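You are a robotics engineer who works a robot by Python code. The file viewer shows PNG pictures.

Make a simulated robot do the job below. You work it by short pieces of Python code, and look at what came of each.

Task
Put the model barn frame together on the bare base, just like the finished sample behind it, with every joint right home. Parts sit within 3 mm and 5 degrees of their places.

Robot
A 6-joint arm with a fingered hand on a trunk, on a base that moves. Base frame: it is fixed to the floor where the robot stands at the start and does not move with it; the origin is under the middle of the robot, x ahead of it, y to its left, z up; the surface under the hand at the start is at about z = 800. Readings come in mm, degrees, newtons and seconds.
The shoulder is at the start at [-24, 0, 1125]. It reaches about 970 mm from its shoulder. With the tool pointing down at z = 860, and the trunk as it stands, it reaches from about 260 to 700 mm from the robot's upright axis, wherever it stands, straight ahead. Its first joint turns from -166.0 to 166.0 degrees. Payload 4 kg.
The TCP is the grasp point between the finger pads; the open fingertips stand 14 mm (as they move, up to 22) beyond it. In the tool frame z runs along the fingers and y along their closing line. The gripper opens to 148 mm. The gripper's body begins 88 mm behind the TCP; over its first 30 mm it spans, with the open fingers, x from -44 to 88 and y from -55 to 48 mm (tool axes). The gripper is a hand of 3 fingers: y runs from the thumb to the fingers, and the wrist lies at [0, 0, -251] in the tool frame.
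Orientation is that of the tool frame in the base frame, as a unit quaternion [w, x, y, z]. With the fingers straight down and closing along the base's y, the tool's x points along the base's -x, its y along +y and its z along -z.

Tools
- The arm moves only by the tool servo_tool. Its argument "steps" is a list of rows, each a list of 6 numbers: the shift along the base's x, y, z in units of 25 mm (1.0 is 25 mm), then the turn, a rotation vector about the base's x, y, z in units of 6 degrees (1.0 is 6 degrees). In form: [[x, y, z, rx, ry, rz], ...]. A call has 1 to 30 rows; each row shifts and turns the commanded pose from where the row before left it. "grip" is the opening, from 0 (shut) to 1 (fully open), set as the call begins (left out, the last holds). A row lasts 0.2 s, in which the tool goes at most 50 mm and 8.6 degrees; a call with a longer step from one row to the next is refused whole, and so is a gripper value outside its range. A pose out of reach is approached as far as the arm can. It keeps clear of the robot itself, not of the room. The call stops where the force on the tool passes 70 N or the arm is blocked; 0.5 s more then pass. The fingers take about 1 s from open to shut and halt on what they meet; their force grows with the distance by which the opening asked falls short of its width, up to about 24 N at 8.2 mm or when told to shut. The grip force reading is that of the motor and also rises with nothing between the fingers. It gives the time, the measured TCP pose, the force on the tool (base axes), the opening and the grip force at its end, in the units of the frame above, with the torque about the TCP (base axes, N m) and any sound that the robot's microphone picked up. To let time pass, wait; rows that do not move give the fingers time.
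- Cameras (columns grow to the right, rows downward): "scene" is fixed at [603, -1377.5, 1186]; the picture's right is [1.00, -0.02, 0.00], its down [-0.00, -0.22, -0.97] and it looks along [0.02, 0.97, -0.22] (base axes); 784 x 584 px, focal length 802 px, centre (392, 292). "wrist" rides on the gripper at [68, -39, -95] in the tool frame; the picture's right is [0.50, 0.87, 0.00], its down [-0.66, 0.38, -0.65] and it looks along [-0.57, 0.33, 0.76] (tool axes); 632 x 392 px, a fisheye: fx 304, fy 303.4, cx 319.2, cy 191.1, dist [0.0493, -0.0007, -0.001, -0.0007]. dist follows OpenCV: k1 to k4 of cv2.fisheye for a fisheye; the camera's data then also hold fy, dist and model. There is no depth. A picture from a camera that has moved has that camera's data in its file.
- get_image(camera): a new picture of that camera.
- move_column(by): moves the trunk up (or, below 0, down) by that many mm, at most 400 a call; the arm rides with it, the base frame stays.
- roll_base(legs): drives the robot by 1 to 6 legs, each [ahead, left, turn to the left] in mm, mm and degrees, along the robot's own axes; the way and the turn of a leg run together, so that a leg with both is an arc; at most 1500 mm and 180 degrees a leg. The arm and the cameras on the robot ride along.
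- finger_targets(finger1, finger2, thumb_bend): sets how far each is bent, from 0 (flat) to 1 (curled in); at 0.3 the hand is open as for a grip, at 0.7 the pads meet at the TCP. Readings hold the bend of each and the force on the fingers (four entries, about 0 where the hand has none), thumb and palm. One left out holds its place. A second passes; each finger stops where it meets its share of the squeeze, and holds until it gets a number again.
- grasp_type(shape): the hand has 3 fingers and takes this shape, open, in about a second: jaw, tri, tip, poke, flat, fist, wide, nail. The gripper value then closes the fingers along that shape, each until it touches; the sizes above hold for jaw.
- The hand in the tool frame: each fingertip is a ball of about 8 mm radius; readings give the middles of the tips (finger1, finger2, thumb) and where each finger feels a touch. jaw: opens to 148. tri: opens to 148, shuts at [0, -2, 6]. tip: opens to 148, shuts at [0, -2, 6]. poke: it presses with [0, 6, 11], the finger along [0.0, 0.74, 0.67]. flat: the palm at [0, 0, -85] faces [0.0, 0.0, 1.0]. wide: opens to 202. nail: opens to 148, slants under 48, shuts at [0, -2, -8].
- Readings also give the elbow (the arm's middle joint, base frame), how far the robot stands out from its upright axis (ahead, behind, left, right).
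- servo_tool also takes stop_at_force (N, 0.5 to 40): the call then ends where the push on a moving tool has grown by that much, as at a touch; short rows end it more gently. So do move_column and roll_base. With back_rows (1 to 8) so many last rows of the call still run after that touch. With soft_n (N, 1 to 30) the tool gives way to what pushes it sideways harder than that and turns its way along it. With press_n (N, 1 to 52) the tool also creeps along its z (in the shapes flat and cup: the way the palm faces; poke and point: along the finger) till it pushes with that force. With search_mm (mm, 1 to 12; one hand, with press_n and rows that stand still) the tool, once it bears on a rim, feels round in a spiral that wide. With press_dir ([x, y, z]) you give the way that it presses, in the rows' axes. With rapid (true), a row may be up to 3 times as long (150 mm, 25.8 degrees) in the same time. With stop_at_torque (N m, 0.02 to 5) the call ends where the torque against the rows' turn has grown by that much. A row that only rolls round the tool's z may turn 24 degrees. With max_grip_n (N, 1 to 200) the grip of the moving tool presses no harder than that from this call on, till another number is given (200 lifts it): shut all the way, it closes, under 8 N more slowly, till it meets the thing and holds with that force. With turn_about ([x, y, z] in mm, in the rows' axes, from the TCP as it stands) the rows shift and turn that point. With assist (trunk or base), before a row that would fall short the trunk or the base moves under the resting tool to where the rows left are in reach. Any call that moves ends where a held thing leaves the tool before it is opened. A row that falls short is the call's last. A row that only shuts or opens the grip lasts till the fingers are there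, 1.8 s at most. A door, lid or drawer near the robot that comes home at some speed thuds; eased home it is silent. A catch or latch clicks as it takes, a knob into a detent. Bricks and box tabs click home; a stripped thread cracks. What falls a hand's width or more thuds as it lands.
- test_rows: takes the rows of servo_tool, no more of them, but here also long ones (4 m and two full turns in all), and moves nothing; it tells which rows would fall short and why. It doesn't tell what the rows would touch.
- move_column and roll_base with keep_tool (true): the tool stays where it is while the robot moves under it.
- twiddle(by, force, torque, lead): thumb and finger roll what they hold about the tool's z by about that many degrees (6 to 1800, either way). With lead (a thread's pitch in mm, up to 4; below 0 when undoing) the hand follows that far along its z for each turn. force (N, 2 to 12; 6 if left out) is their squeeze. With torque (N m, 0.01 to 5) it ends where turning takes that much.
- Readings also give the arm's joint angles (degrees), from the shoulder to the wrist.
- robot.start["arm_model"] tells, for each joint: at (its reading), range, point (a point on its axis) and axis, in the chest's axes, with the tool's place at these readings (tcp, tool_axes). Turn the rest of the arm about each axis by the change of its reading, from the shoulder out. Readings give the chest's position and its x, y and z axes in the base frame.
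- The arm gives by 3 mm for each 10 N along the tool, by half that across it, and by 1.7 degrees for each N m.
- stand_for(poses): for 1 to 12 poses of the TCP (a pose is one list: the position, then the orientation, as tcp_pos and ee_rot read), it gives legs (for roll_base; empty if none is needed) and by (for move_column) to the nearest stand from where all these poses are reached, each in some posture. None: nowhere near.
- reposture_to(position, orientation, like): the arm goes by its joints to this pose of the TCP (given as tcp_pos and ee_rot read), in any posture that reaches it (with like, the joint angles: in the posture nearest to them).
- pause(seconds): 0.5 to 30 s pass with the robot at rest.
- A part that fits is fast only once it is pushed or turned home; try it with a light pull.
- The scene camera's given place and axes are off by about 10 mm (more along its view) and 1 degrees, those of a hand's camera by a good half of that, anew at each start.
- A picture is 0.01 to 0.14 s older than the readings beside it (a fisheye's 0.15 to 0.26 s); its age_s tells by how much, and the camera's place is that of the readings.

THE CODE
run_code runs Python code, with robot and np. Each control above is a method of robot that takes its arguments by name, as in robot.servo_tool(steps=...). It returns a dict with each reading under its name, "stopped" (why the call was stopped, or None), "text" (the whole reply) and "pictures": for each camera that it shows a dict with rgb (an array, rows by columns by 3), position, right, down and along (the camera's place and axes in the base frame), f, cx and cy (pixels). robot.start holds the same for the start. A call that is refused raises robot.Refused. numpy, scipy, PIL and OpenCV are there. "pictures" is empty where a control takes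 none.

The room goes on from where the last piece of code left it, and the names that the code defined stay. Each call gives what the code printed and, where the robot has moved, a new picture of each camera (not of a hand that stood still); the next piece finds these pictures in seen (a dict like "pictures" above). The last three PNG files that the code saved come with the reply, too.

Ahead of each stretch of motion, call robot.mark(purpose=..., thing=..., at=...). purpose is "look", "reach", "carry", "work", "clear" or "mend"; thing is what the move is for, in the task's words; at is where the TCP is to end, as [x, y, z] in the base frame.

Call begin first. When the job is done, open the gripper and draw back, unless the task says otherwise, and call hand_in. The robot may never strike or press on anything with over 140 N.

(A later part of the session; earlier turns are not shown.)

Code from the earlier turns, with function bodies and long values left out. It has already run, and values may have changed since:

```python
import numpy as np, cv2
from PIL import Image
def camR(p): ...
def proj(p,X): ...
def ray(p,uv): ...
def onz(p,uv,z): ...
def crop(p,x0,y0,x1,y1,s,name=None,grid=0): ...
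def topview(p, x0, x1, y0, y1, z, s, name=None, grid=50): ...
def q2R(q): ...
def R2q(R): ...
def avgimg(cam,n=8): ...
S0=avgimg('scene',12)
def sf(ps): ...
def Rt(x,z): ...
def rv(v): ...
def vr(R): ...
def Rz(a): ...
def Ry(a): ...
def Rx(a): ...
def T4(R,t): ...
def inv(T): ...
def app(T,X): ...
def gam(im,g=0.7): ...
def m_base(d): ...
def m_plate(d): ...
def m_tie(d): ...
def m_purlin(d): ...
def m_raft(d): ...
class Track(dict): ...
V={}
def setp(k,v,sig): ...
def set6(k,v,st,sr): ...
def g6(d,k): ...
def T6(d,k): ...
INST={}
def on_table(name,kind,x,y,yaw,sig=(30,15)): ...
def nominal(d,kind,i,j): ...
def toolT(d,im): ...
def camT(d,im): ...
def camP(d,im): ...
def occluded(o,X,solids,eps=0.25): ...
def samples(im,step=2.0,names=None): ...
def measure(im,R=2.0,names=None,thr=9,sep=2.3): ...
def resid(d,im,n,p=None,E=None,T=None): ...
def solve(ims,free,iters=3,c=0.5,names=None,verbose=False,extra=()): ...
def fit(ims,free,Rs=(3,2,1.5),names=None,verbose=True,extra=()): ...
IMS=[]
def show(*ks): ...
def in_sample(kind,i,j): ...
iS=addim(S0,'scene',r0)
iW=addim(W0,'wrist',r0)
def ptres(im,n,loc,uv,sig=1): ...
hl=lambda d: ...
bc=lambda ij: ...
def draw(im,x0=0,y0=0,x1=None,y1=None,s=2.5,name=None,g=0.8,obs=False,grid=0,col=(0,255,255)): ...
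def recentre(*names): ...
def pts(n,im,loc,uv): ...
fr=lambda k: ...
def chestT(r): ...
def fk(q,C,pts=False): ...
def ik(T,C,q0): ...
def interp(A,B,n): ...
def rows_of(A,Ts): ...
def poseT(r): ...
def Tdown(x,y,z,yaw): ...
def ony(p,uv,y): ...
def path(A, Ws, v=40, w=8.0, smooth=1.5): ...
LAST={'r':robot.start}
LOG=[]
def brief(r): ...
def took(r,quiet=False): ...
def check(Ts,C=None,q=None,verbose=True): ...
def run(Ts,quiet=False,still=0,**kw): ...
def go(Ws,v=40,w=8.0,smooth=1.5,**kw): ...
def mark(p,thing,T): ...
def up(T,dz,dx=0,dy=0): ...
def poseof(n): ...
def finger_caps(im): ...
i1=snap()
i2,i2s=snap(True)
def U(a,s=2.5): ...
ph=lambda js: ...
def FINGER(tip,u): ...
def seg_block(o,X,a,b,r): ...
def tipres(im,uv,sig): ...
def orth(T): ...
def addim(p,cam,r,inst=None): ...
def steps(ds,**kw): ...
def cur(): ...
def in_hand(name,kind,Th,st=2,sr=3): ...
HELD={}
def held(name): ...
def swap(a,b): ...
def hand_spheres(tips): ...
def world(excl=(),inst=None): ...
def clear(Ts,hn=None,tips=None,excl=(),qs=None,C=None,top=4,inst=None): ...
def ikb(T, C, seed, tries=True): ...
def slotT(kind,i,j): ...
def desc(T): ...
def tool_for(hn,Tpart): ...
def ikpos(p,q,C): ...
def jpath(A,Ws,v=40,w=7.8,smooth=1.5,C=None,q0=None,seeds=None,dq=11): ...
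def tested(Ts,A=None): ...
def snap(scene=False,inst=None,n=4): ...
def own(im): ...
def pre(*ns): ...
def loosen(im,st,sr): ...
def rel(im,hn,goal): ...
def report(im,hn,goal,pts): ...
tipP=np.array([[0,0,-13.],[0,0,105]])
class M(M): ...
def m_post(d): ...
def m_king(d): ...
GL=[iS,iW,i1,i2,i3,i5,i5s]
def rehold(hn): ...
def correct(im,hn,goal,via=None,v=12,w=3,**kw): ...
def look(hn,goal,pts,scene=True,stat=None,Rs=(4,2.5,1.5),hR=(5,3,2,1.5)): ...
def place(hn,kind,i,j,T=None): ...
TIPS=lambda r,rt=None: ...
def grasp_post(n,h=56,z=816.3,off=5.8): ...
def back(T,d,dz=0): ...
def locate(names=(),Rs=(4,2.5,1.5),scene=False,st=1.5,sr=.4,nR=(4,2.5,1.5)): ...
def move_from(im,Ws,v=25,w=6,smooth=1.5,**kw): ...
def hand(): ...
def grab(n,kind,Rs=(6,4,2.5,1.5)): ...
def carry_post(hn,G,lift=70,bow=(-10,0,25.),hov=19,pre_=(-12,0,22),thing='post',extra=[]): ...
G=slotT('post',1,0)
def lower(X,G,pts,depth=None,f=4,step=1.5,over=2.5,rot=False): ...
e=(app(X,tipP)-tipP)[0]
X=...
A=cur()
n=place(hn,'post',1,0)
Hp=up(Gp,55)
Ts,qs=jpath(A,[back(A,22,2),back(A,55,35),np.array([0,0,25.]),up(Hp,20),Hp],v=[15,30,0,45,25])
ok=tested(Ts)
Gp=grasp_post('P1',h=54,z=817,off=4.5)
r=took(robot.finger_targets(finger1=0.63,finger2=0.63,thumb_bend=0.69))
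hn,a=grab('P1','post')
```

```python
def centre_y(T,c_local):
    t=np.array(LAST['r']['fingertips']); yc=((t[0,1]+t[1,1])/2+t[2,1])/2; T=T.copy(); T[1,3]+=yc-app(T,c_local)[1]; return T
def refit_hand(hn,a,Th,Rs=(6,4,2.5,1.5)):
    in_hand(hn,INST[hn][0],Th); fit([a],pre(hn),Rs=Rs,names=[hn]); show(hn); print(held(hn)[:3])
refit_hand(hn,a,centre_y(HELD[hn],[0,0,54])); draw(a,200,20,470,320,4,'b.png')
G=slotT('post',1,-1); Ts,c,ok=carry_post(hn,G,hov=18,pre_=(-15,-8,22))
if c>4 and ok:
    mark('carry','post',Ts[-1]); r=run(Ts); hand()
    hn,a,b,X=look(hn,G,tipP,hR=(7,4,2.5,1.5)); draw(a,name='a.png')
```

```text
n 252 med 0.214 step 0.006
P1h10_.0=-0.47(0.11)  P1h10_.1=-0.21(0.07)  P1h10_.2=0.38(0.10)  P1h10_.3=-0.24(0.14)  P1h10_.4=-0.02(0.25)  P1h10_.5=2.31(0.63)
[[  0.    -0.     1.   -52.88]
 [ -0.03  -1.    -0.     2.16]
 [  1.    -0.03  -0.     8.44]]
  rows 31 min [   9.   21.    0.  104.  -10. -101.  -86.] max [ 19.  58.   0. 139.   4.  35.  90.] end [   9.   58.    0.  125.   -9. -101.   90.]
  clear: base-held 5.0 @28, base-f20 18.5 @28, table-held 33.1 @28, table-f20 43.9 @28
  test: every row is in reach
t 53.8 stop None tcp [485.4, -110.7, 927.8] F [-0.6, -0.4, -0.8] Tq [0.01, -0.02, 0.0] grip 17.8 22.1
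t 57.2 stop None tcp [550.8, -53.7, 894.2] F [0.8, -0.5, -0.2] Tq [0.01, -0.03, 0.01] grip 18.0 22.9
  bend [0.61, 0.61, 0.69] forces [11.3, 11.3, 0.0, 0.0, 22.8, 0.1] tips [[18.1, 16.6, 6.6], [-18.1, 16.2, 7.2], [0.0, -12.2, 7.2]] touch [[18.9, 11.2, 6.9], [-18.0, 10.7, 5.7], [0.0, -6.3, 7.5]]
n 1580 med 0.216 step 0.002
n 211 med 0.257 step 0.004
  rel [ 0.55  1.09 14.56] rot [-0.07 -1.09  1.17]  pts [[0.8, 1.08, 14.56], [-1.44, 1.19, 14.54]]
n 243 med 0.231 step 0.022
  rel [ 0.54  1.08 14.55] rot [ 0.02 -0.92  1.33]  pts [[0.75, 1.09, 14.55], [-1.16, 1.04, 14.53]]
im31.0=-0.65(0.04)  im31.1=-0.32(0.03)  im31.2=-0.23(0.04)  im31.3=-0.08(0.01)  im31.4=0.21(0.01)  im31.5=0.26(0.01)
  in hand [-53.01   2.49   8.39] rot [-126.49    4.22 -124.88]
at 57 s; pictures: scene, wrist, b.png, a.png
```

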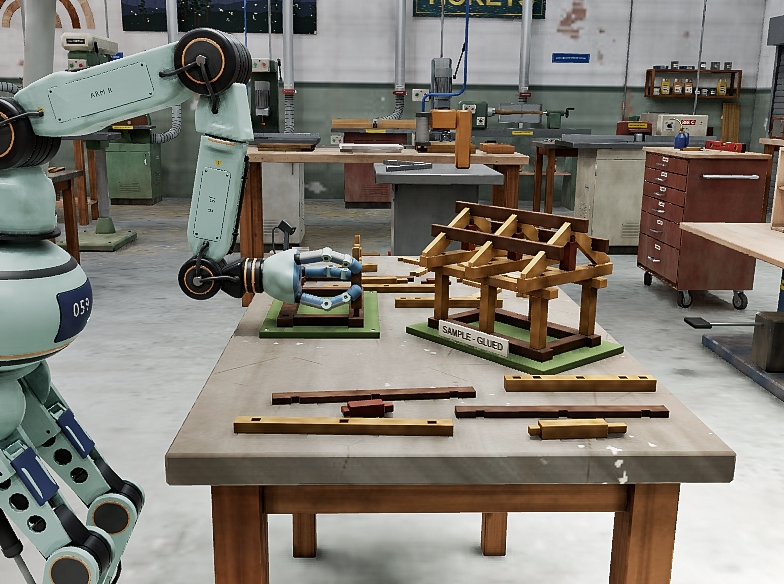

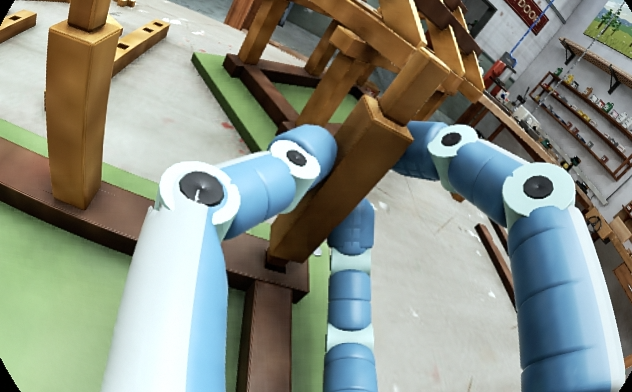

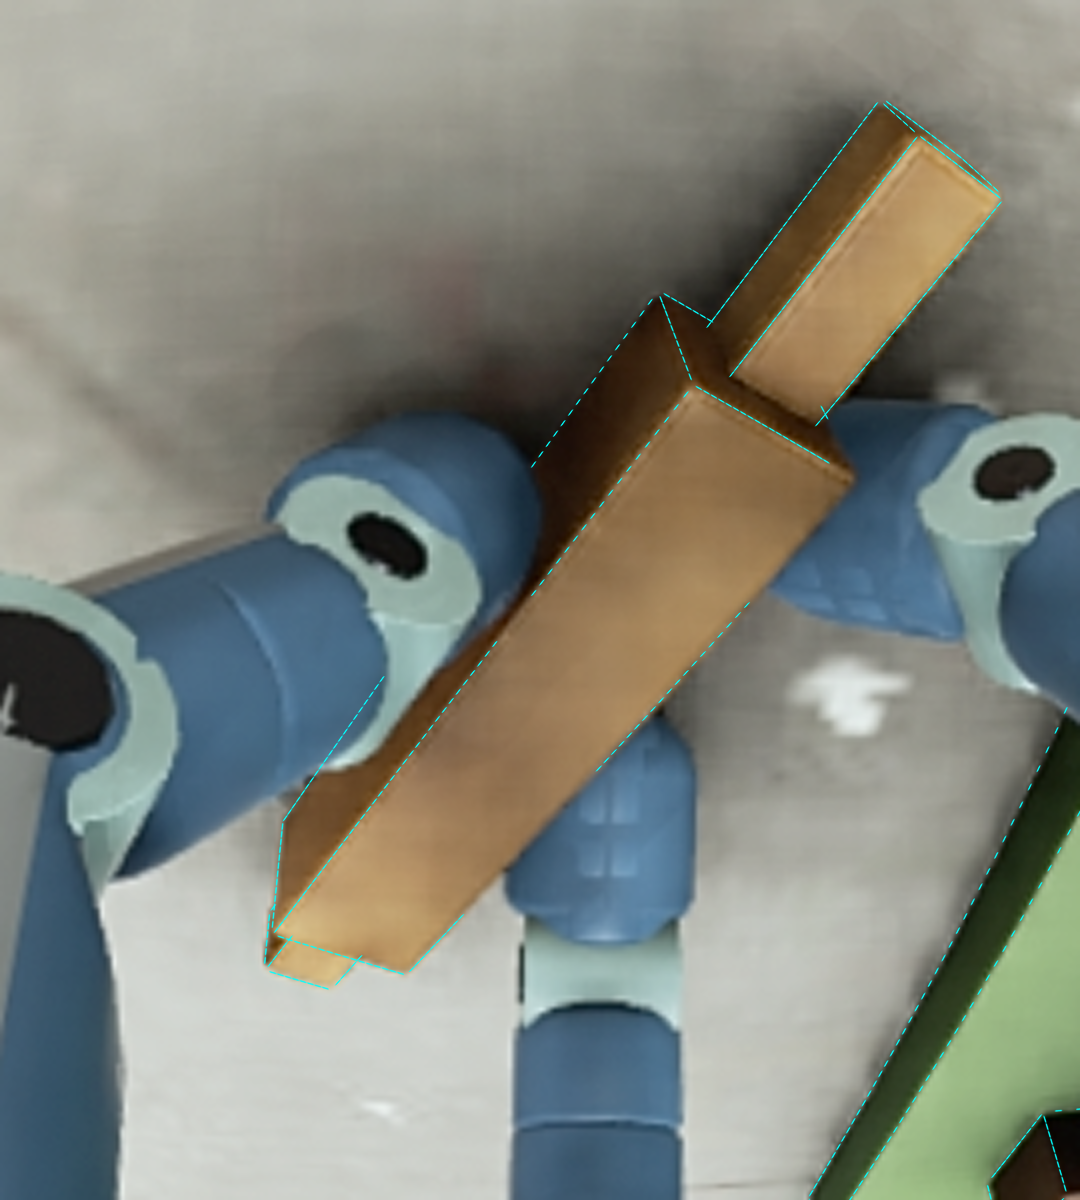

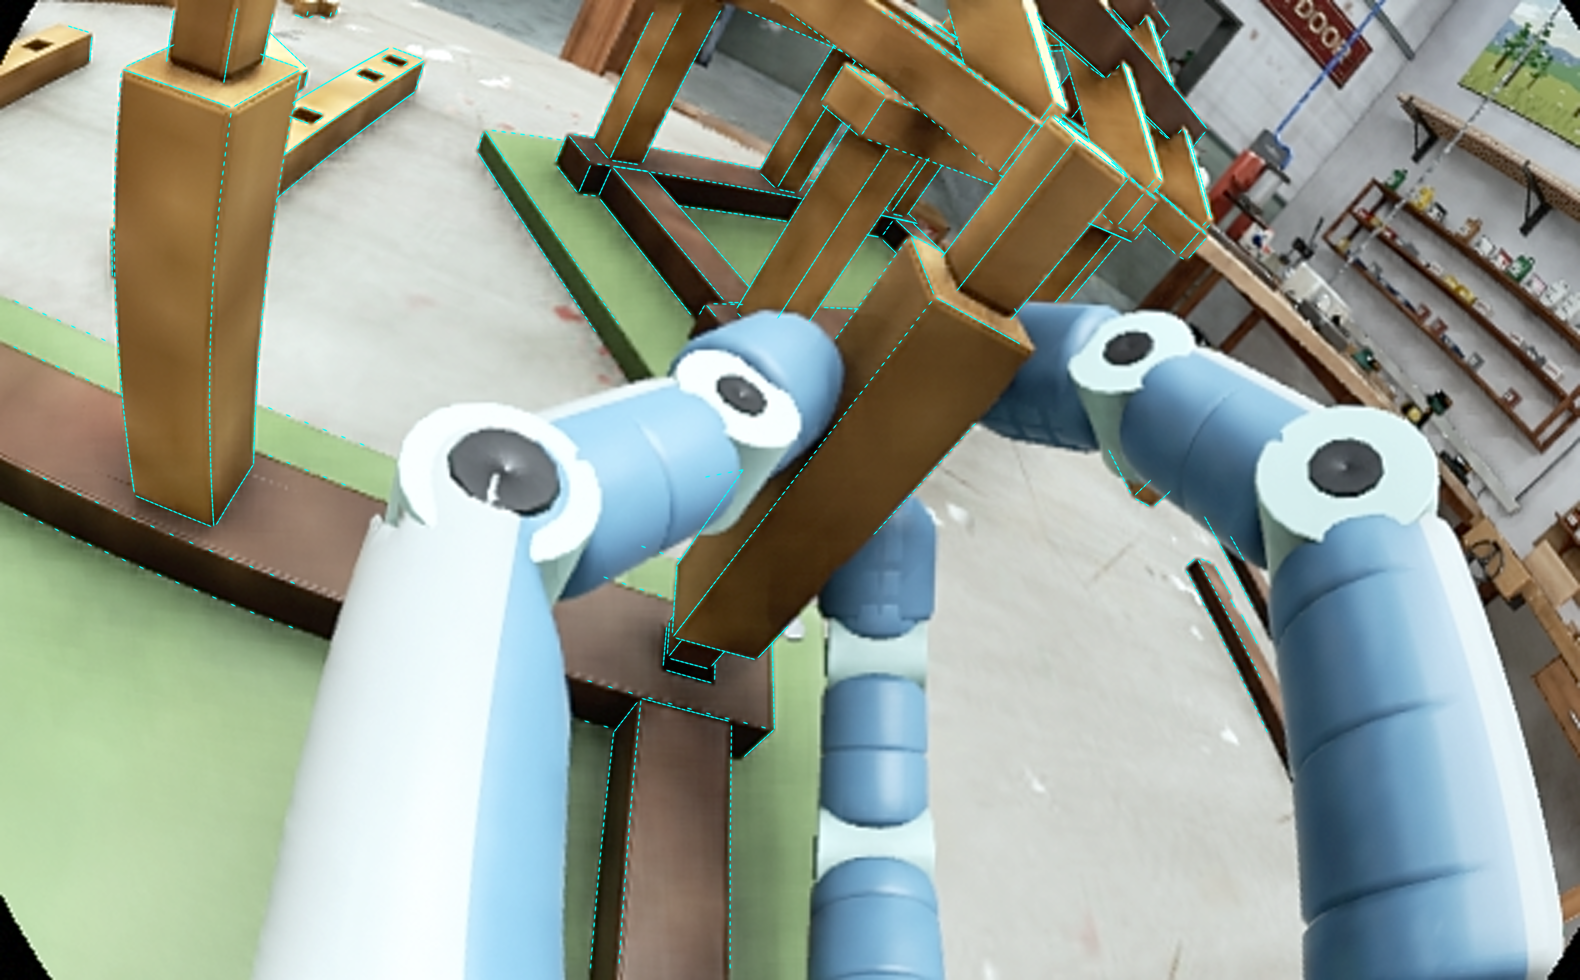

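```python
mark('work','post',tool_for(hn,G))
r=steps([[-.8,-1.2,0]])
hn,a,b,X=look(hn,G,tipP)
e=(app(X,tipP)-tipP)[0]
if np.abs(e[:2]).max()<1.0:
    r=lower(X,G,tipP)
    hn,a,b,X=look(hn,G,tipP)
```

```text
t 57.6 stop None tcp [550.3, -54.8, 894.8] F [-0.6, 0.3, -0.7] Tq [-0.01, 0.0, 0.02] grip 18.0 22.4
n 1576 med 0.203 step 0.001
n 205 med 0.289 step 0.013
  rel [ 0.01  0.87 13.96] rot [-0.18 -1.23  0.98]  pts [[0.29, 0.83, 13.96], [-2.24, 1.18, 13.94]]
n 242 med 0.255 step 0.04
  rel [-0.01  0.87 13.95] rot [-0.06 -1.    1.17]  pts [[0.22, 0.86, 13.95], [-1.84, 0.97, 13.94]]
im33.0=-1.44(0.04)  im33.1=-0.95(0.03)  im33.2=0.06(0.04)  im33.3=-0.10(0.01)  im33.4=0.12(0.01)  im33.5=0.18(0.01)
  in hand [-52.93   2.43   8.35] rot [-126.8     4.11 -124.79]
t 59.0 stop stopped in row 4: the force on the tool changed by as much as was asked; the commanded pose now lies on the row's line, as far along as the tool got tcp [549.8, -55.8, 894.1] F [0.3, 0.4, 0.5] Tq [0.0, -0.02, 0.01] grip 18.0 22.9
n 1542 med 0.202 step 0.002
n 169 med 0.222 step 0.007
  rel [-1.13 -1.52 13.29] rot [-0.3  -0.92  1.01]  pts [[-0.92, -1.59, 13.29], [-2.82, -0.98, 13.27]]
n 203 med 0.221 step 0.025
  rel [-0.88 -1.64 13.05] rot [-0.22 -0.81  1.23]  pts [[-0.7, -1.69, 13.05], [-2.36, -1.25, 13.04]]
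im35.0=-1.33(0.04)  im35.1=0.56(0.03)  im35.2=-0.05(0.04)  im35.3=-0.13(0.01)  im35.4=0.14(0.01)  im35.5=0.10(0.01)
  in hand [-52.91   2.61   8.44] rot [-126.61    4.31 -125.07]
at 59 s; pictures: scene, wrist
```

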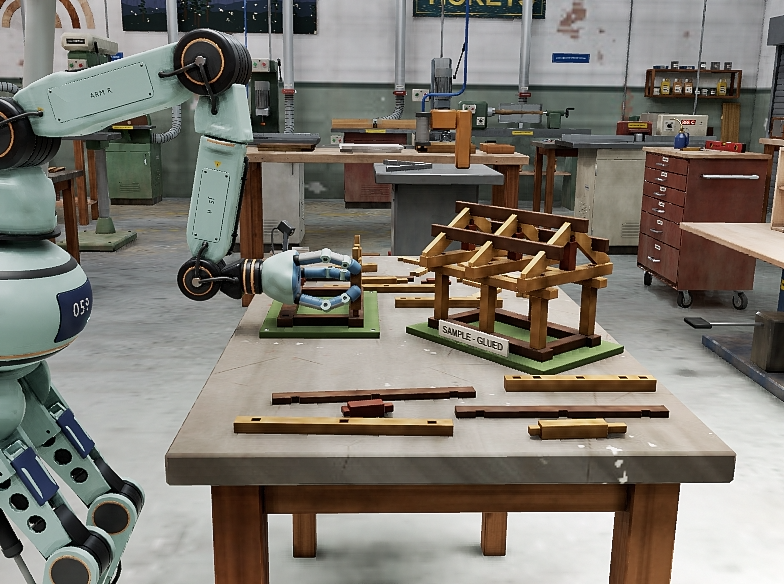

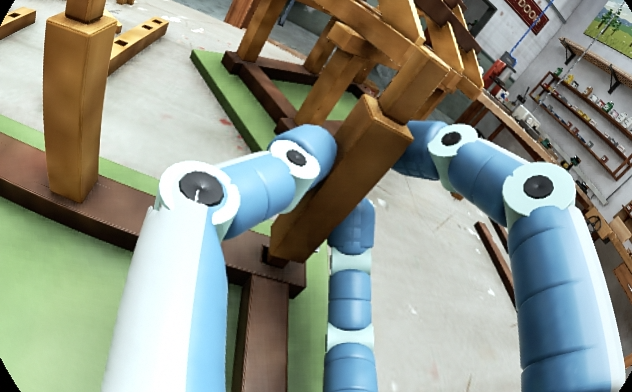

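```python
Z=[0,0,0]; Z6=[0.]*6
def correct(im,hn,goal,via=None,v=12,w=3,**kw):
    Tt=toolT(V,im); B=goal@inv(held(hn)); Ws=([] if via is None else [via@inv(held(hn))])+[B]
    return took(robot.servo_tool(steps=rows_of(Tt,path(Tt,Ws,v=v,w=w,smooth=1.0))+[Z6]*2,**kw))
def move_from(im,Ws,v=25,w=6,smooth=1.5,still=0,**kw):
    Tt=toolT(V,im); return took(robot.servo_tool(steps=rows_of(Tt,path(Tt,Ws,v=v,w=w,smooth=smooth))+[Z6]*still,**kw))
r=steps([[0,0,1],[.8,1.65,0],Z,Z])
hn,a,b,X=look(hn,G,tipP)
e=(app(X,tipP)-tipP)[0]
if np.abs(e[:2]).max()<1.0:
    r=lower(X,G,tipP)
    hn,a,b,X=look(hn,G,tipP)
```

```text
t 59.9 stop None tcp [548.1, -54.5, 895.2] F [0.2, -0.2, 0.0] Tq [0.01, -0.02, 0.01] grip 18.0 22.8
n 1517 med 0.202 step 0.001
n 188 med 0.224 step 0.005
  rel [-1.9  -0.18 13.87] rot [ 0.01 -0.59  1.5 ]  pts [[-1.77, -0.18, 13.87], [-2.99, -0.21, 13.86]]
n 219 med 0.256 step 0.012
  rel [-1.81 -0.23 13.75] rot [ 0.13 -0.41  1.49]  pts [[-1.72, -0.2, 13.75], [-2.56, -0.47, 13.75]]
im37.0=-1.41(0.04)  im37.1=0.02(0.03)  im37.2=-0.02(0.04)  im37.3=-0.04(0.01)  im37.4=0.11(0.01)  im37.5=0.19(0.01)
  in hand [-52.98   2.49   8.3 ] rot [-125.94    4.25 -125.17]
at 60 s; pictures: scene, wrist
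```

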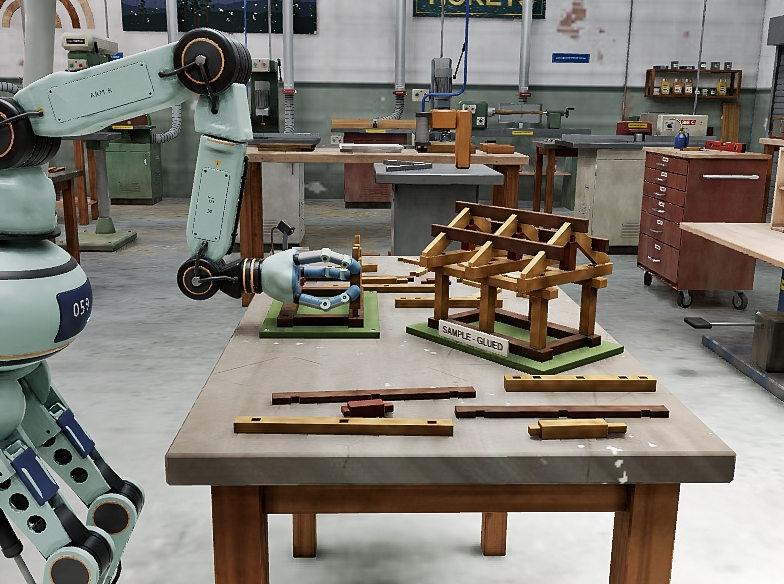

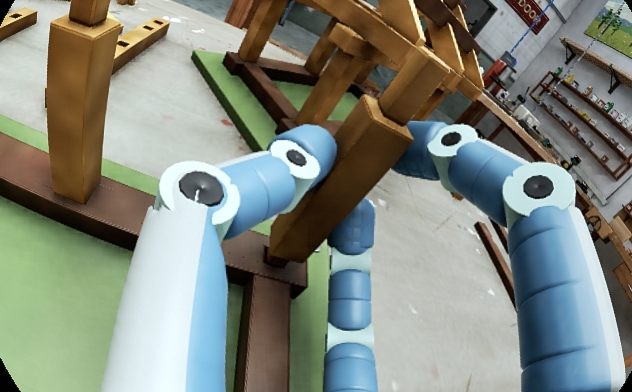

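```python
r=steps([[0,.2,3],[0,0,-1.5],[0,0,-1.2],Z,Z])
hn,a,b,X=look(hn,G,tipP)
e=(app(X,tipP)-tipP)[0]
if np.abs(e[:2]).max()<1.0:
    r=lower(X,G,tipP)
    hn,a,b,X=look(hn,G,tipP)
```

```text
t 61.0 stop None tcp [549.7, -52.8, 893.8] F [0.1, 0.4, -0.3] Tq [-0.02, 0.01, -0.01] grip 18.0 22.8
n 1569 med 0.206 step 0.0
n 192 med 0.262 step 0.018
  rel [-1.79  0.88 13.94] rot [-0.24 -0.99  1.12]  pts [[-1.56, 0.83, 13.94], [-3.6, 1.3, 13.92]]
n 223 med 0.238 step 0.026
  rel [-1.65  0.8  13.76] rot [-0.05 -0.64  1.44]  pts [[-1.51, 0.79, 13.76], [-2.82, 0.88, 13.75]]
im39.0=-0.49(0.04)  im39.1=0.93(0.04)  im39.2=-0.59(0.04)  im39.3=0.00(0.01)  im39.4=0.11(0.01)  im39.5=0.17(0.01)
  in hand [-52.98   2.53   8.39] rot [-126.26    4.4  -125.04]
at 61 s; pictures: scene, wrist
```

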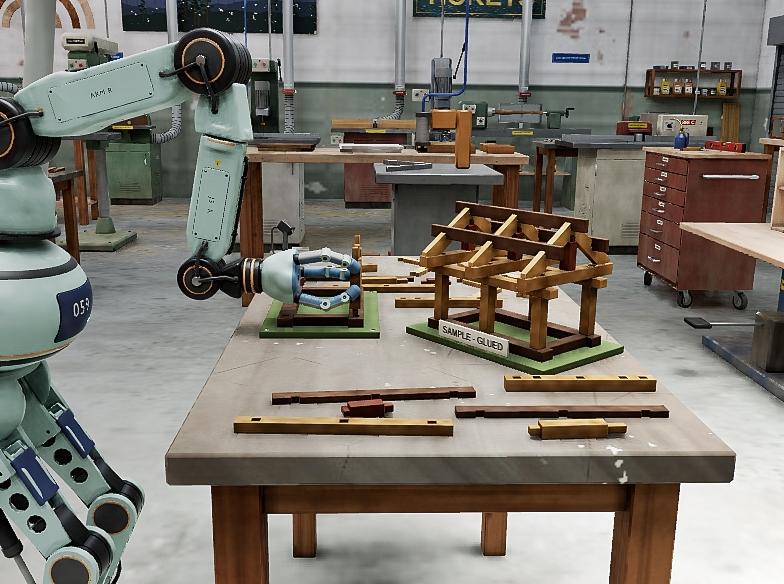

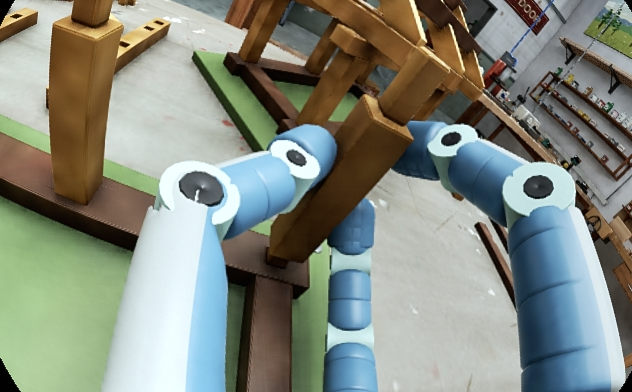

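```python
r=steps([[1.5,-.75,0],Z,Z,Z])
hn,a,b,X=look(hn,G,tipP)
for L in LOG[-6:]: print(L['time_s'],L['tcp_pos'],L['joint angles'],L['elbow'],L['chest position'])
for im in IMS[-12::2]: print(im['p']['position'], camP(V,im)['position'])
```

```text
t 61.9 stop None tcp [551.6, -54.4, 896.1] F [1.0, 0.2, -0.9] Tq [-0.02, 0.01, -0.03] grip 18.0 22.6
n 1571 med 0.217 step 0.002
n 198 med 0.258 step 0.011
  rel [ 0.29  0.74 14.07] rot [-0.35 -1.2   0.95]  pts [[0.56, 0.67, 14.07], [-1.91, 1.36, 14.04]]
n 244 med 0.262 step 0.101
  rel [ 0.48  0.65 13.91] rot [-0.21 -0.96  1.46]  pts [[0.69, 0.6, 13.91], [-1.29, 1.01, 13.9]]
im41.0=-1.37(0.04)  im41.1=-0.32(0.03)  im41.2=-0.75(0.04)  im41.3=-0.05(0.01)  im41.4=0.09(0.01)  im41.5=0.17(0.01)
  in hand [-52.91   2.54   8.48] rot [-126.68    4.58 -124.75]
57.2 [550.8, -53.7, 894.2] [8.4, 58.8, 0.0, 124.8, -8.2, -101.1, 89.7] [328.8, -49.2, 1240.4] [-55.0, 0.7, 1130.0]
57.6 [550.3, -54.8, 894.8] [8.6, 58.7, 0.0, 124.9, -8.4, -101.2, 89.7] [329.2, -51.5, 1237.9] [-55.0, 0.7, 1130.0]
59.0 [549.8, -55.8, 894.1] [8.8, 58.9, 0.0, 124.8, -8.6, -101.2, 89.6] [330.8, -53.7, 1239.5] [-55.1, 0.7, 1130.0]
59.9 [548.1, -54.5, 895.2] [8.6, 58.8, 0.0, 125.0, -8.4, -101.3, 89.7] [327.6, -51.8, 1240.8] [-54.9, 0.7, 1130.0]
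61.0 [549.7, -52.8, 893.8] [8.5, 58.8, 0.0, 125.1, -8.3, -101.3, 89.7] [329.5, -52.6, 1240.0] [-55.0, 0.7, 1130.0]
61.9 [551.6, -54.4, 896.1] [8.4, 58.7, 0.0, 124.7, -8.2, -101.0, 89.7] [329.5, -52.6, 1240.0] [-54.9, 0.7, 1130.0]
[456.3 -13.8 963.7] [466.97 -10.46 949.63]
[455.4 -14.7 963.5] [466.67 -10.7  949.11]
[454.4 -15.2 962.1] [465.73 -13.04 948.13]
[454.5 -15.1 962.8] [465.   -11.82 949.01]
[454.1 -12.7 962.3] [465.01 -10.7  948.98]
[456.5 -13.9 961.9] [467.04 -10.79 949.05]
at 62 s; pictures: scene, wrist
```

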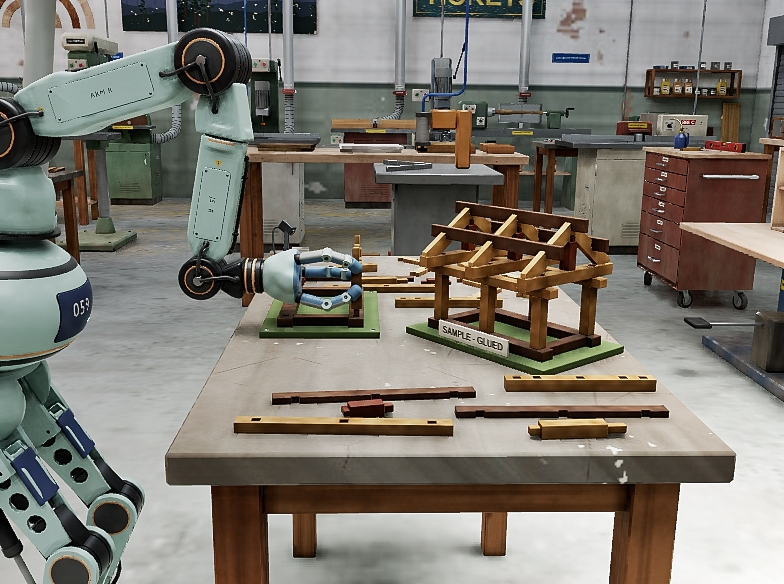

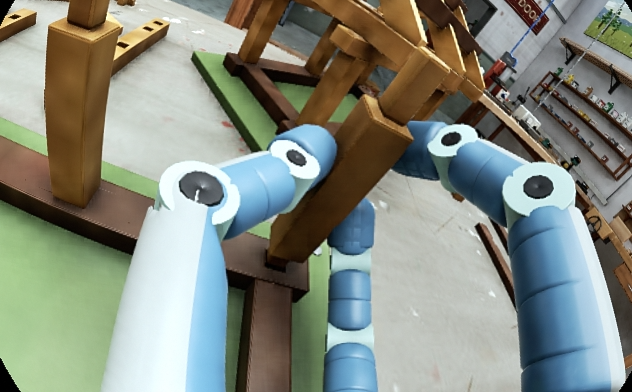

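```python
r=lower(X,G,tipP,f=4)
hn,a,b,X=look(hn,G,tipP)
```

```text
t 64.8 stop stopped in row 12: the force on the tool changed by as much as was asked; the commanded pose now lies on the row's line, as far along as the tool got tcp [550.3, -55.0, 881.5] F [0.7, 0.5, 1.9] Tq [0.01, -0.03, 0.0] grip 18.0 23.1
n 1418 med 0.248 step 0.015
n 190 med 0.228 step 0.001
  rel [-0.76  0.12  0.18] rot [ 0.41 -0.84  0.95]  pts [[-0.57, 0.21, 0.18], [-2.3, -0.64, 0.16]]
n 219 med 0.301 step 0.073
  rel [-0.55 -0.02 -0.02] rot [ 0.64 -0.41  1.74]  pts [[-0.46, 0.12, -0.01], [-1.28, -1.21, -0.02]]
im43.0=-1.80(0.07)  im43.1=0.43(0.04)  im43.2=0.19(0.05)  im43.3=-0.01(0.01)  im43.4=0.15(0.02)  im43.5=0.21(0.01)
  in hand [-52.74   1.73   8.1 ] rot [-125.49    4.04 -124.94]
at 65 s; pictures: scene, wrist
```

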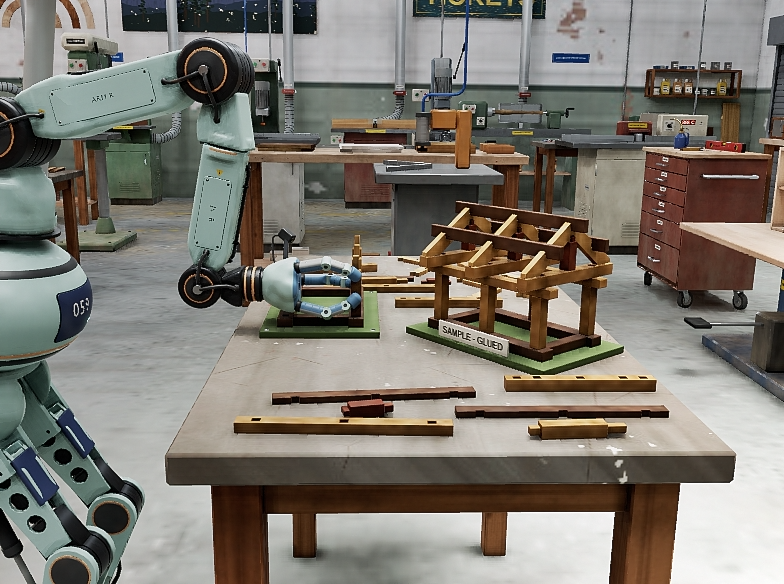

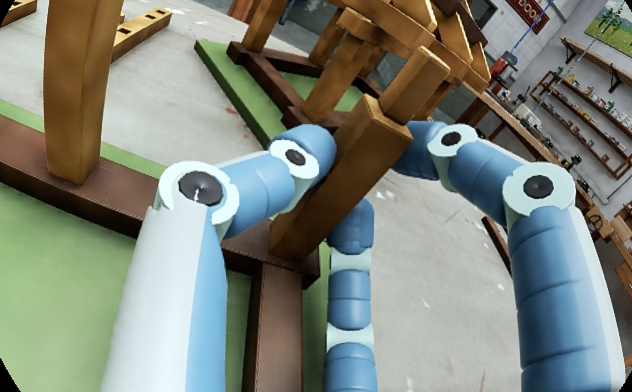

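```python
mark('clear','post',back(cur(),55,35))
r=took(robot.finger_targets(finger1=0.55,finger2=0.55,thumb_bend=0.6)); hand()
n=place(hn,'post',1,-1); a=locate([n]); GL.append(a)
out=[topview(camP(V,im),-400,700,-700,700,150,.55,grid=100) for im in (iW,i1,i2,IMS[20])]
Image.fromarray(np.vstack([np.hstack(out[:2]),np.hstack(out[2:])])).save('a.png')
crop(gam(S0['rgb']),0,330,340,584,4,'b.png',grid=20);
crop(gam(i2['p']['rgb']),0,70,160,392,4,'c.png');
```

```text
t 66.0 stop None tcp [550.4, -55.1, 881.2] F [-0.2, -0.4, 0.4] Tq [0.01, -0.02, 0.03] grip 39.6 0.0
  bend [0.55, 0.55, 0.61] forces [0.1, 0.0, 0.0, 0.0, 0.1, 0.0] tips [[30.3, 17.7, 6.8], [-30.6, 18.1, 5.8], [0.5, -26.2, 5.9]] touch None
n 1622 med 0.216 step 0.015
im45.0=-1.71(0.07)  im45.1=0.38(0.04)  im45.2=0.08(0.04)  im45.3=-0.01(0.01)  im45.4=0.11(0.02)  im45.5=0.22(0.01)
n 263 med 0.196 step 0.001
Bpost1-1.0=-0.56(0.14)  Bpost1-1.1=0.30(0.09)  Bpost1-1.2=0.20(0.11)  Bpost1-1.3=-0.22(0.15)  Bpost1-1.4=-0.79(0.28)  Bpost1-1.5=0.59(0.63)
at 66 s; pictures: scene, wrist, a.png, b.png, c.png
```

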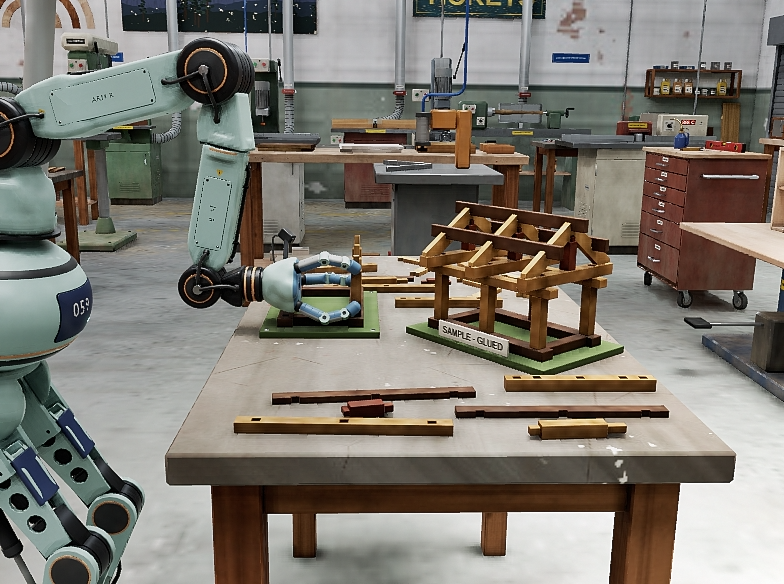

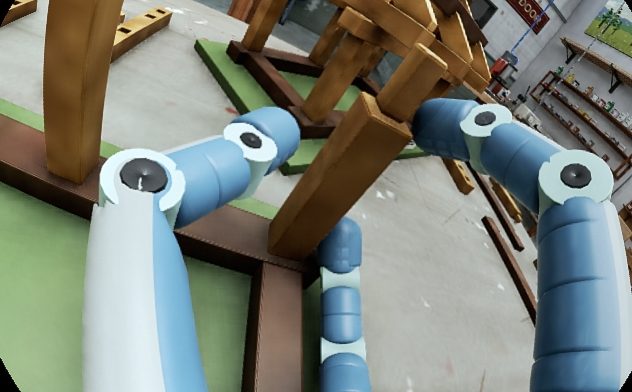

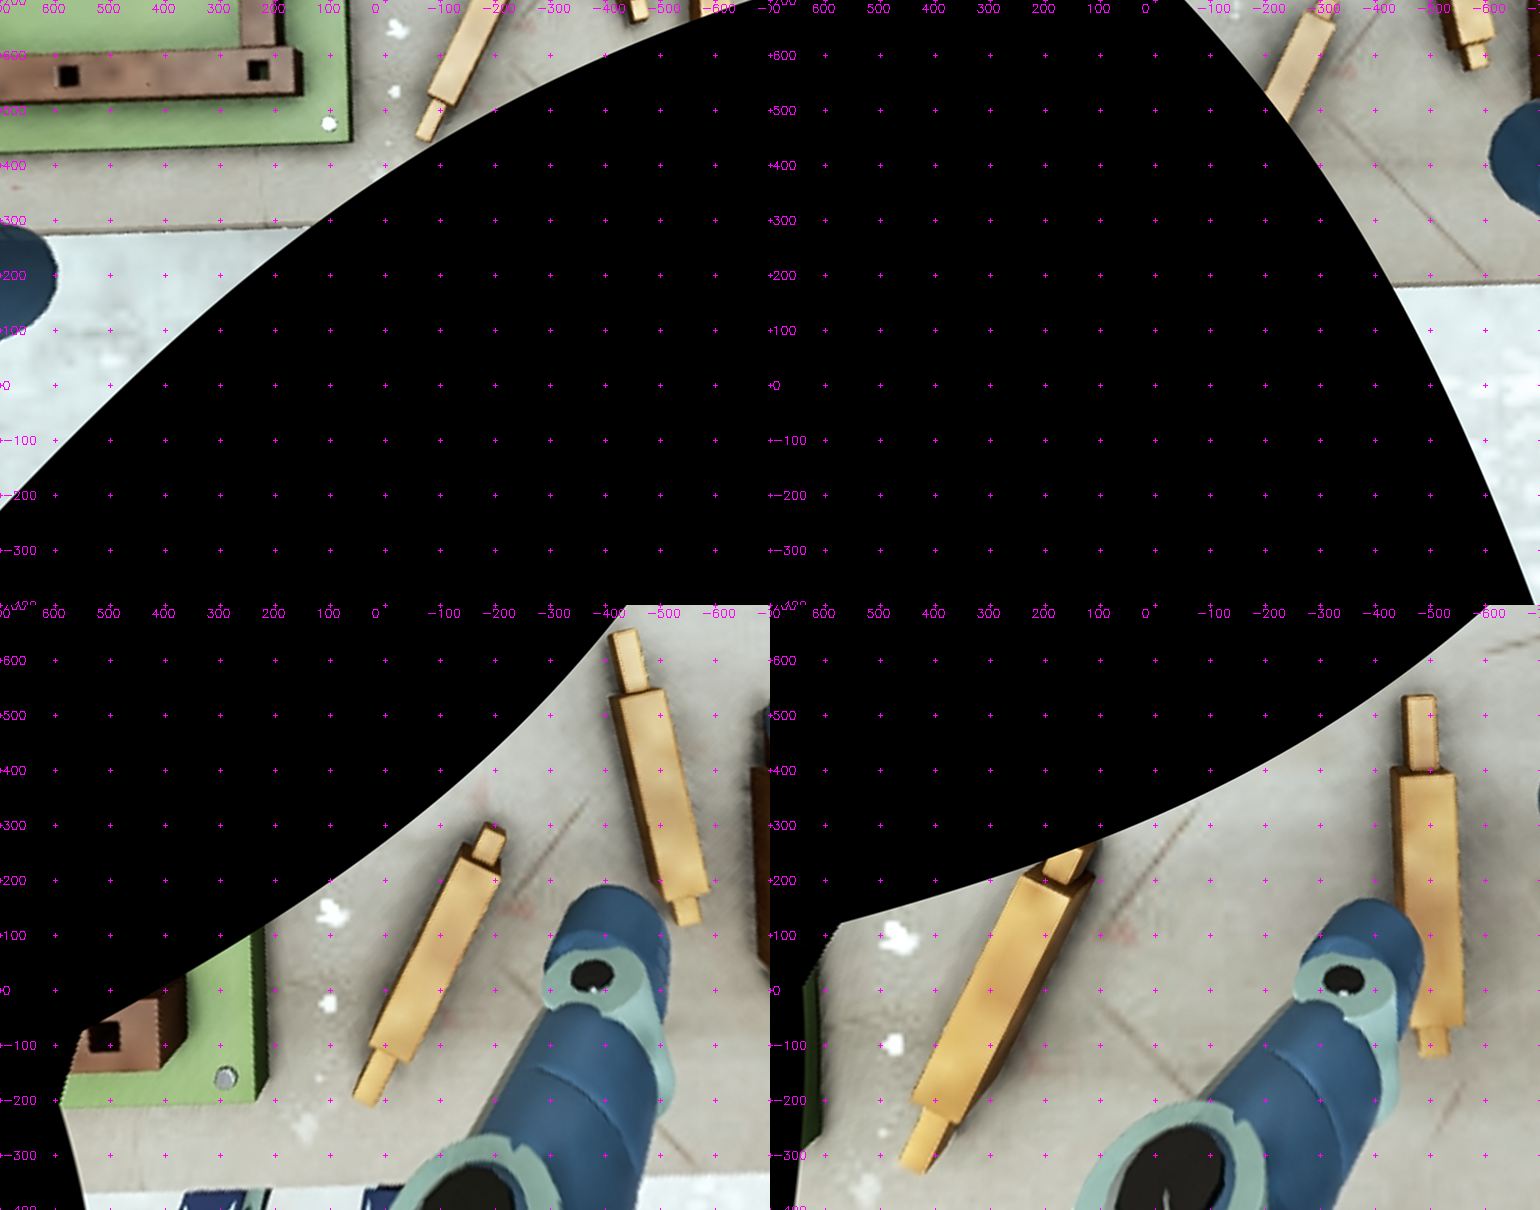

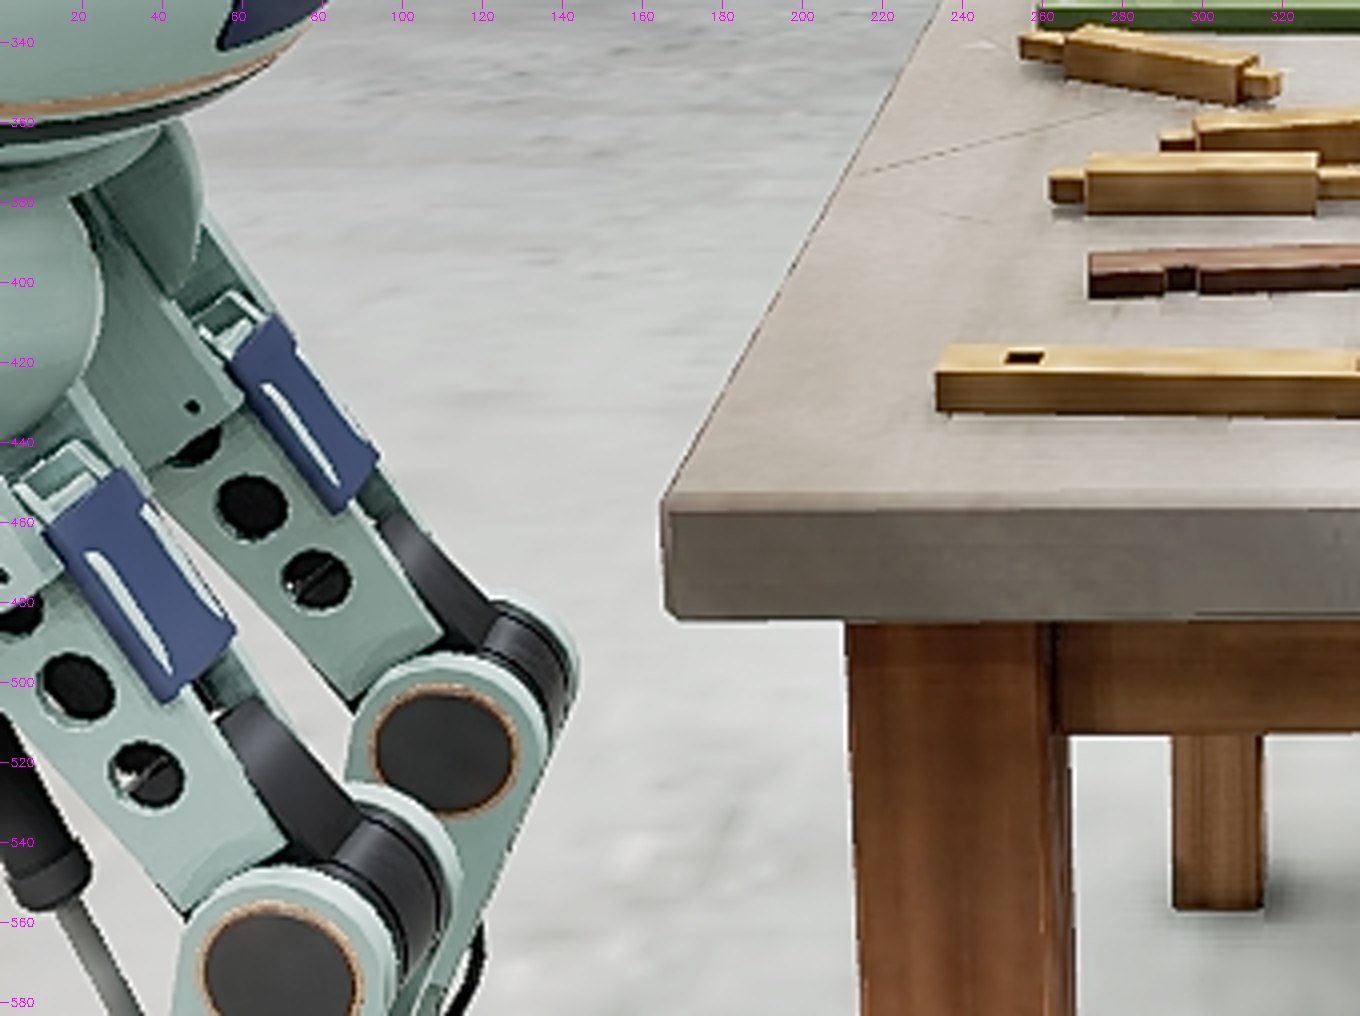

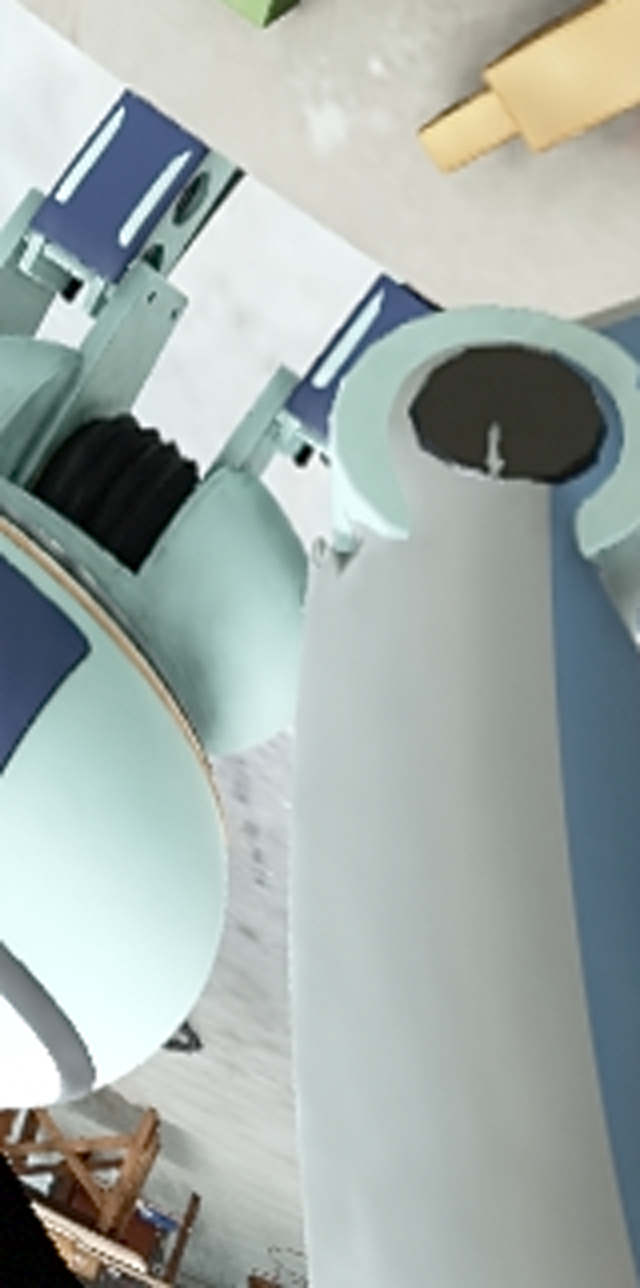

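```python
C0=chestT(robot.start); b0=np.array([1.2,.9,0])
def chest_at(x,y,h=0): return T4(Rz(h),[x,y,0])@T4(Rz(-.1),-b0)@C0
def reach(T,C,seed=None):
    best=[]
    for j5,j6,j7 in ((0,50,0),(0,-80,90),(80,-80,0),(-80,-80,0),(80,80,0),(-80,80,0),(0,50,140),(0,50,-140),(80,-80,140),(-80,-80,140),(80,-80,-140),(-80,-80,-140)):
        w=app(inv(C),app(T,[0,0,-251])); q,e=ik(T,C,[-np.degrees(np.arctan2(w[1],w[0]-30)),45,0,100,j5,j6,j7])
        if e<.5 and not any(np.abs(q-b).max()<3 for b in best): best.append(q)
    return [b.round().astype(int).tolist() for b in best]
Hpost=T4(np.array([[0,0,1],[0,-1,0],[1,0,0.]]),[-54,-3,8])
def post_tool(i,j,k): return slotT('post',i,j)@T4(Rz(k),[0,0,0])@inv(Hpost)
for st in [(200,170),(150,200),(100,250)]:
    C=chest_at(*st); print(st)
    print(' P5',reach(grasp_post('P5'),C),' P6',reach(grasp_post('P6'),C))
    for j in(0,1): print(' near',j,'-y',reach(post_tool(-1,j,-90),C),'+x',reach(post_tool(-1,j,0),C))
    print(' far plate',reach(Tdown(555,49,925,90),C),reach(Tdown(555,49,925,-90),C))
for st in [(215,-160),(200,-250),(180,-300)]:
    C=chest_at(*st); print(st)
    print(' P4',reach(grasp_post('P4'),C),' near -1 +y',reach(post_tool(-1,-1,90),C),'+x',reach(post_tool(-1,-1,0),C))
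    print(' near plate',reach(Tdown(435,45,925,90),C),' T1',reach(Tdown(879,-336,817,180),C))
print(onz(camP(V,iS),np.array([[292,556.5],[315,556.5],[483,556],[506,556]]),0))
```

```text
(200, 170)
 P5 [[-16, 36, 0, 114, -5, 23, 102]]  P6 [[-23, 63, 0, 51, -3, 58, -172]]
 near 0 -y [[-25, 63, 0, 130, -67, 85, -71], [-25, 63, 0, 130, 113, -85, 109]] +x [[75, 82, 0, 147, 93, 105, -140], [75, 82, 0, 147, -87, -105, 40]]
 near 1 -y [[-41, 63, 0, 121, -51, 88, -80], [-41, 63, 0, 121, 129, -88, 100]] +x []
 far plate [[18, 17, 0, 125, 4, 31, -22]] [[18, 17, 0, 125, 4, 31, 158]]
(150, 200)
 P5 [[-11, 39, 0, 105, -3, 28, 95]]  P6 []
 near 0 -y [[-17, 62, 0, 125, -74, 89, -76], [-17, 62, 0, 125, 106, -89, 104]] +x [[63, 75, 0, 143, 106, 112, -127], [63, 75, 0, 143, -74, -112, 53]]
 near 1 -y [[-33, 62, 0, 118, -59, 90, -83], [-33, 62, 0, 118, 121, -90, 97]] +x []
 far plate [[20, 23, 0, 113, 4, 37, -23]] [[20, 23, 0, 113, 4, 37, 157]]
(100, 250)
 P5 [[-5, 43, 0, 95, -1, 34, 87]]  P6 []
 near 0 -y [[-8, 61, 0, 119, -84, 90, -82], [-8, 61, 0, 119, 96, -90, 97]] +x [[58, 69, 0, 136, 115, 109, -112], [58, 69, 0, 136, -65, -109, 68]]
 near 1 -y [[-23, 62, 0, 114, -69, 92, -86], [-23, 62, 0, 114, 111, -92, 94]] +x []
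 far plate [[23, 30, 0, 99, 4, 43, -26]] [[23, 30, 0, 99, 4, 43, 154]]
(215, -160)
 P4 []  near -1 +y [[28, 63, 0, 127, 60, 85, -106], [28, 63, 0, 127, -120, -85, 74]] +x []
 near plate [[-41, 11, 0, 139, -12, 25, 51]]  T1 [[14, 73, 0, 30, 2, 70, -105]]
(200, -250)
 P4 [[20, 78, 0, 19, 3, 75, 64]]  near -1 +y [[12, 62, 0, 130, 76, 87, -109], [13, 62, 0, 130, -104, -87, 71]] +x [[-78, 77, 0, 143, -96, 105, -51], [-78, 77, 0, 143, 84, -105, 129]]
 near plate [[-50, 19, 0, 126, -11, 31, 59]]  T1 [[7, 72, 0, 32, 1, 69, -97]]
(180, -300)
 P4 []  near -1 +y [[3, 62, 0, 128, 85, 89, -107], [3, 62, 0, 128, -95, -89, 73]] +x [[-76, 72, 0, 137, -101, 104, -62], [-76, 72, 0, 137, 79, -104, 118]]
 near plate [[-52, 24, 0, 116, -10, 36, 60]]  T1 []
[[368.85 537.28   0.  ]
 [430.08 538.15   0.  ]
 [880.18 547.01   0.  ]
 [942.17 547.9    0.  ]]
at 66 s; pictures: none, as the robot has not moved
```

```python
A=cur(); Wl=T4(Ry(-12)@Tdown(0,0,0,-15)[:3,:3],[315,30,990])
Ts,qs=jpath(A,[up(back(A,22,3),0,0,-3),back(A,60,45),Wl],v=[15,30,45])
c=clear(Ts,qs=qs); ok=tested(Ts)
if ok and clear(Ts[2:],qs=qs[2:])>5:
    mark('clear','post',Wl); r=run(Ts,still=1); print(r['stands out'])
    a=snap(); crop(gam(a['p']['rgb']),0,0,632,392,2.5,'a.png'); topview(camP(V,a),-450,450,-550,550,100,1.2,'b.png',grid=100)
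```

```text
rows 18 min [  -6.   -4.    0.  124.  -10. -108.   88.] max [ 10.  61.   0. 154.  -5.  23. 116.] end [ -6.  -4.   0. 142.  -5.  23. 116.]
  clear: Bpost1-1-f22 -1.3 @0, base-f21 4.8 @0, table-f20 21.8 @0, Bpost10-th1 42.4 @0
  test: would fall short: row 7, 8, 9, 10, 11, 12, 13, 14, 15, 16, 17, 18 (row 7: joint 3 at its end (1 is at the shoulder); short by 10.0 mm and 4.0 degrees; another posture of the arm reaches the last pose; with assist the robot looks for a place from which the rows are in reach)
at 66 s; pictures: scene, wrist
```

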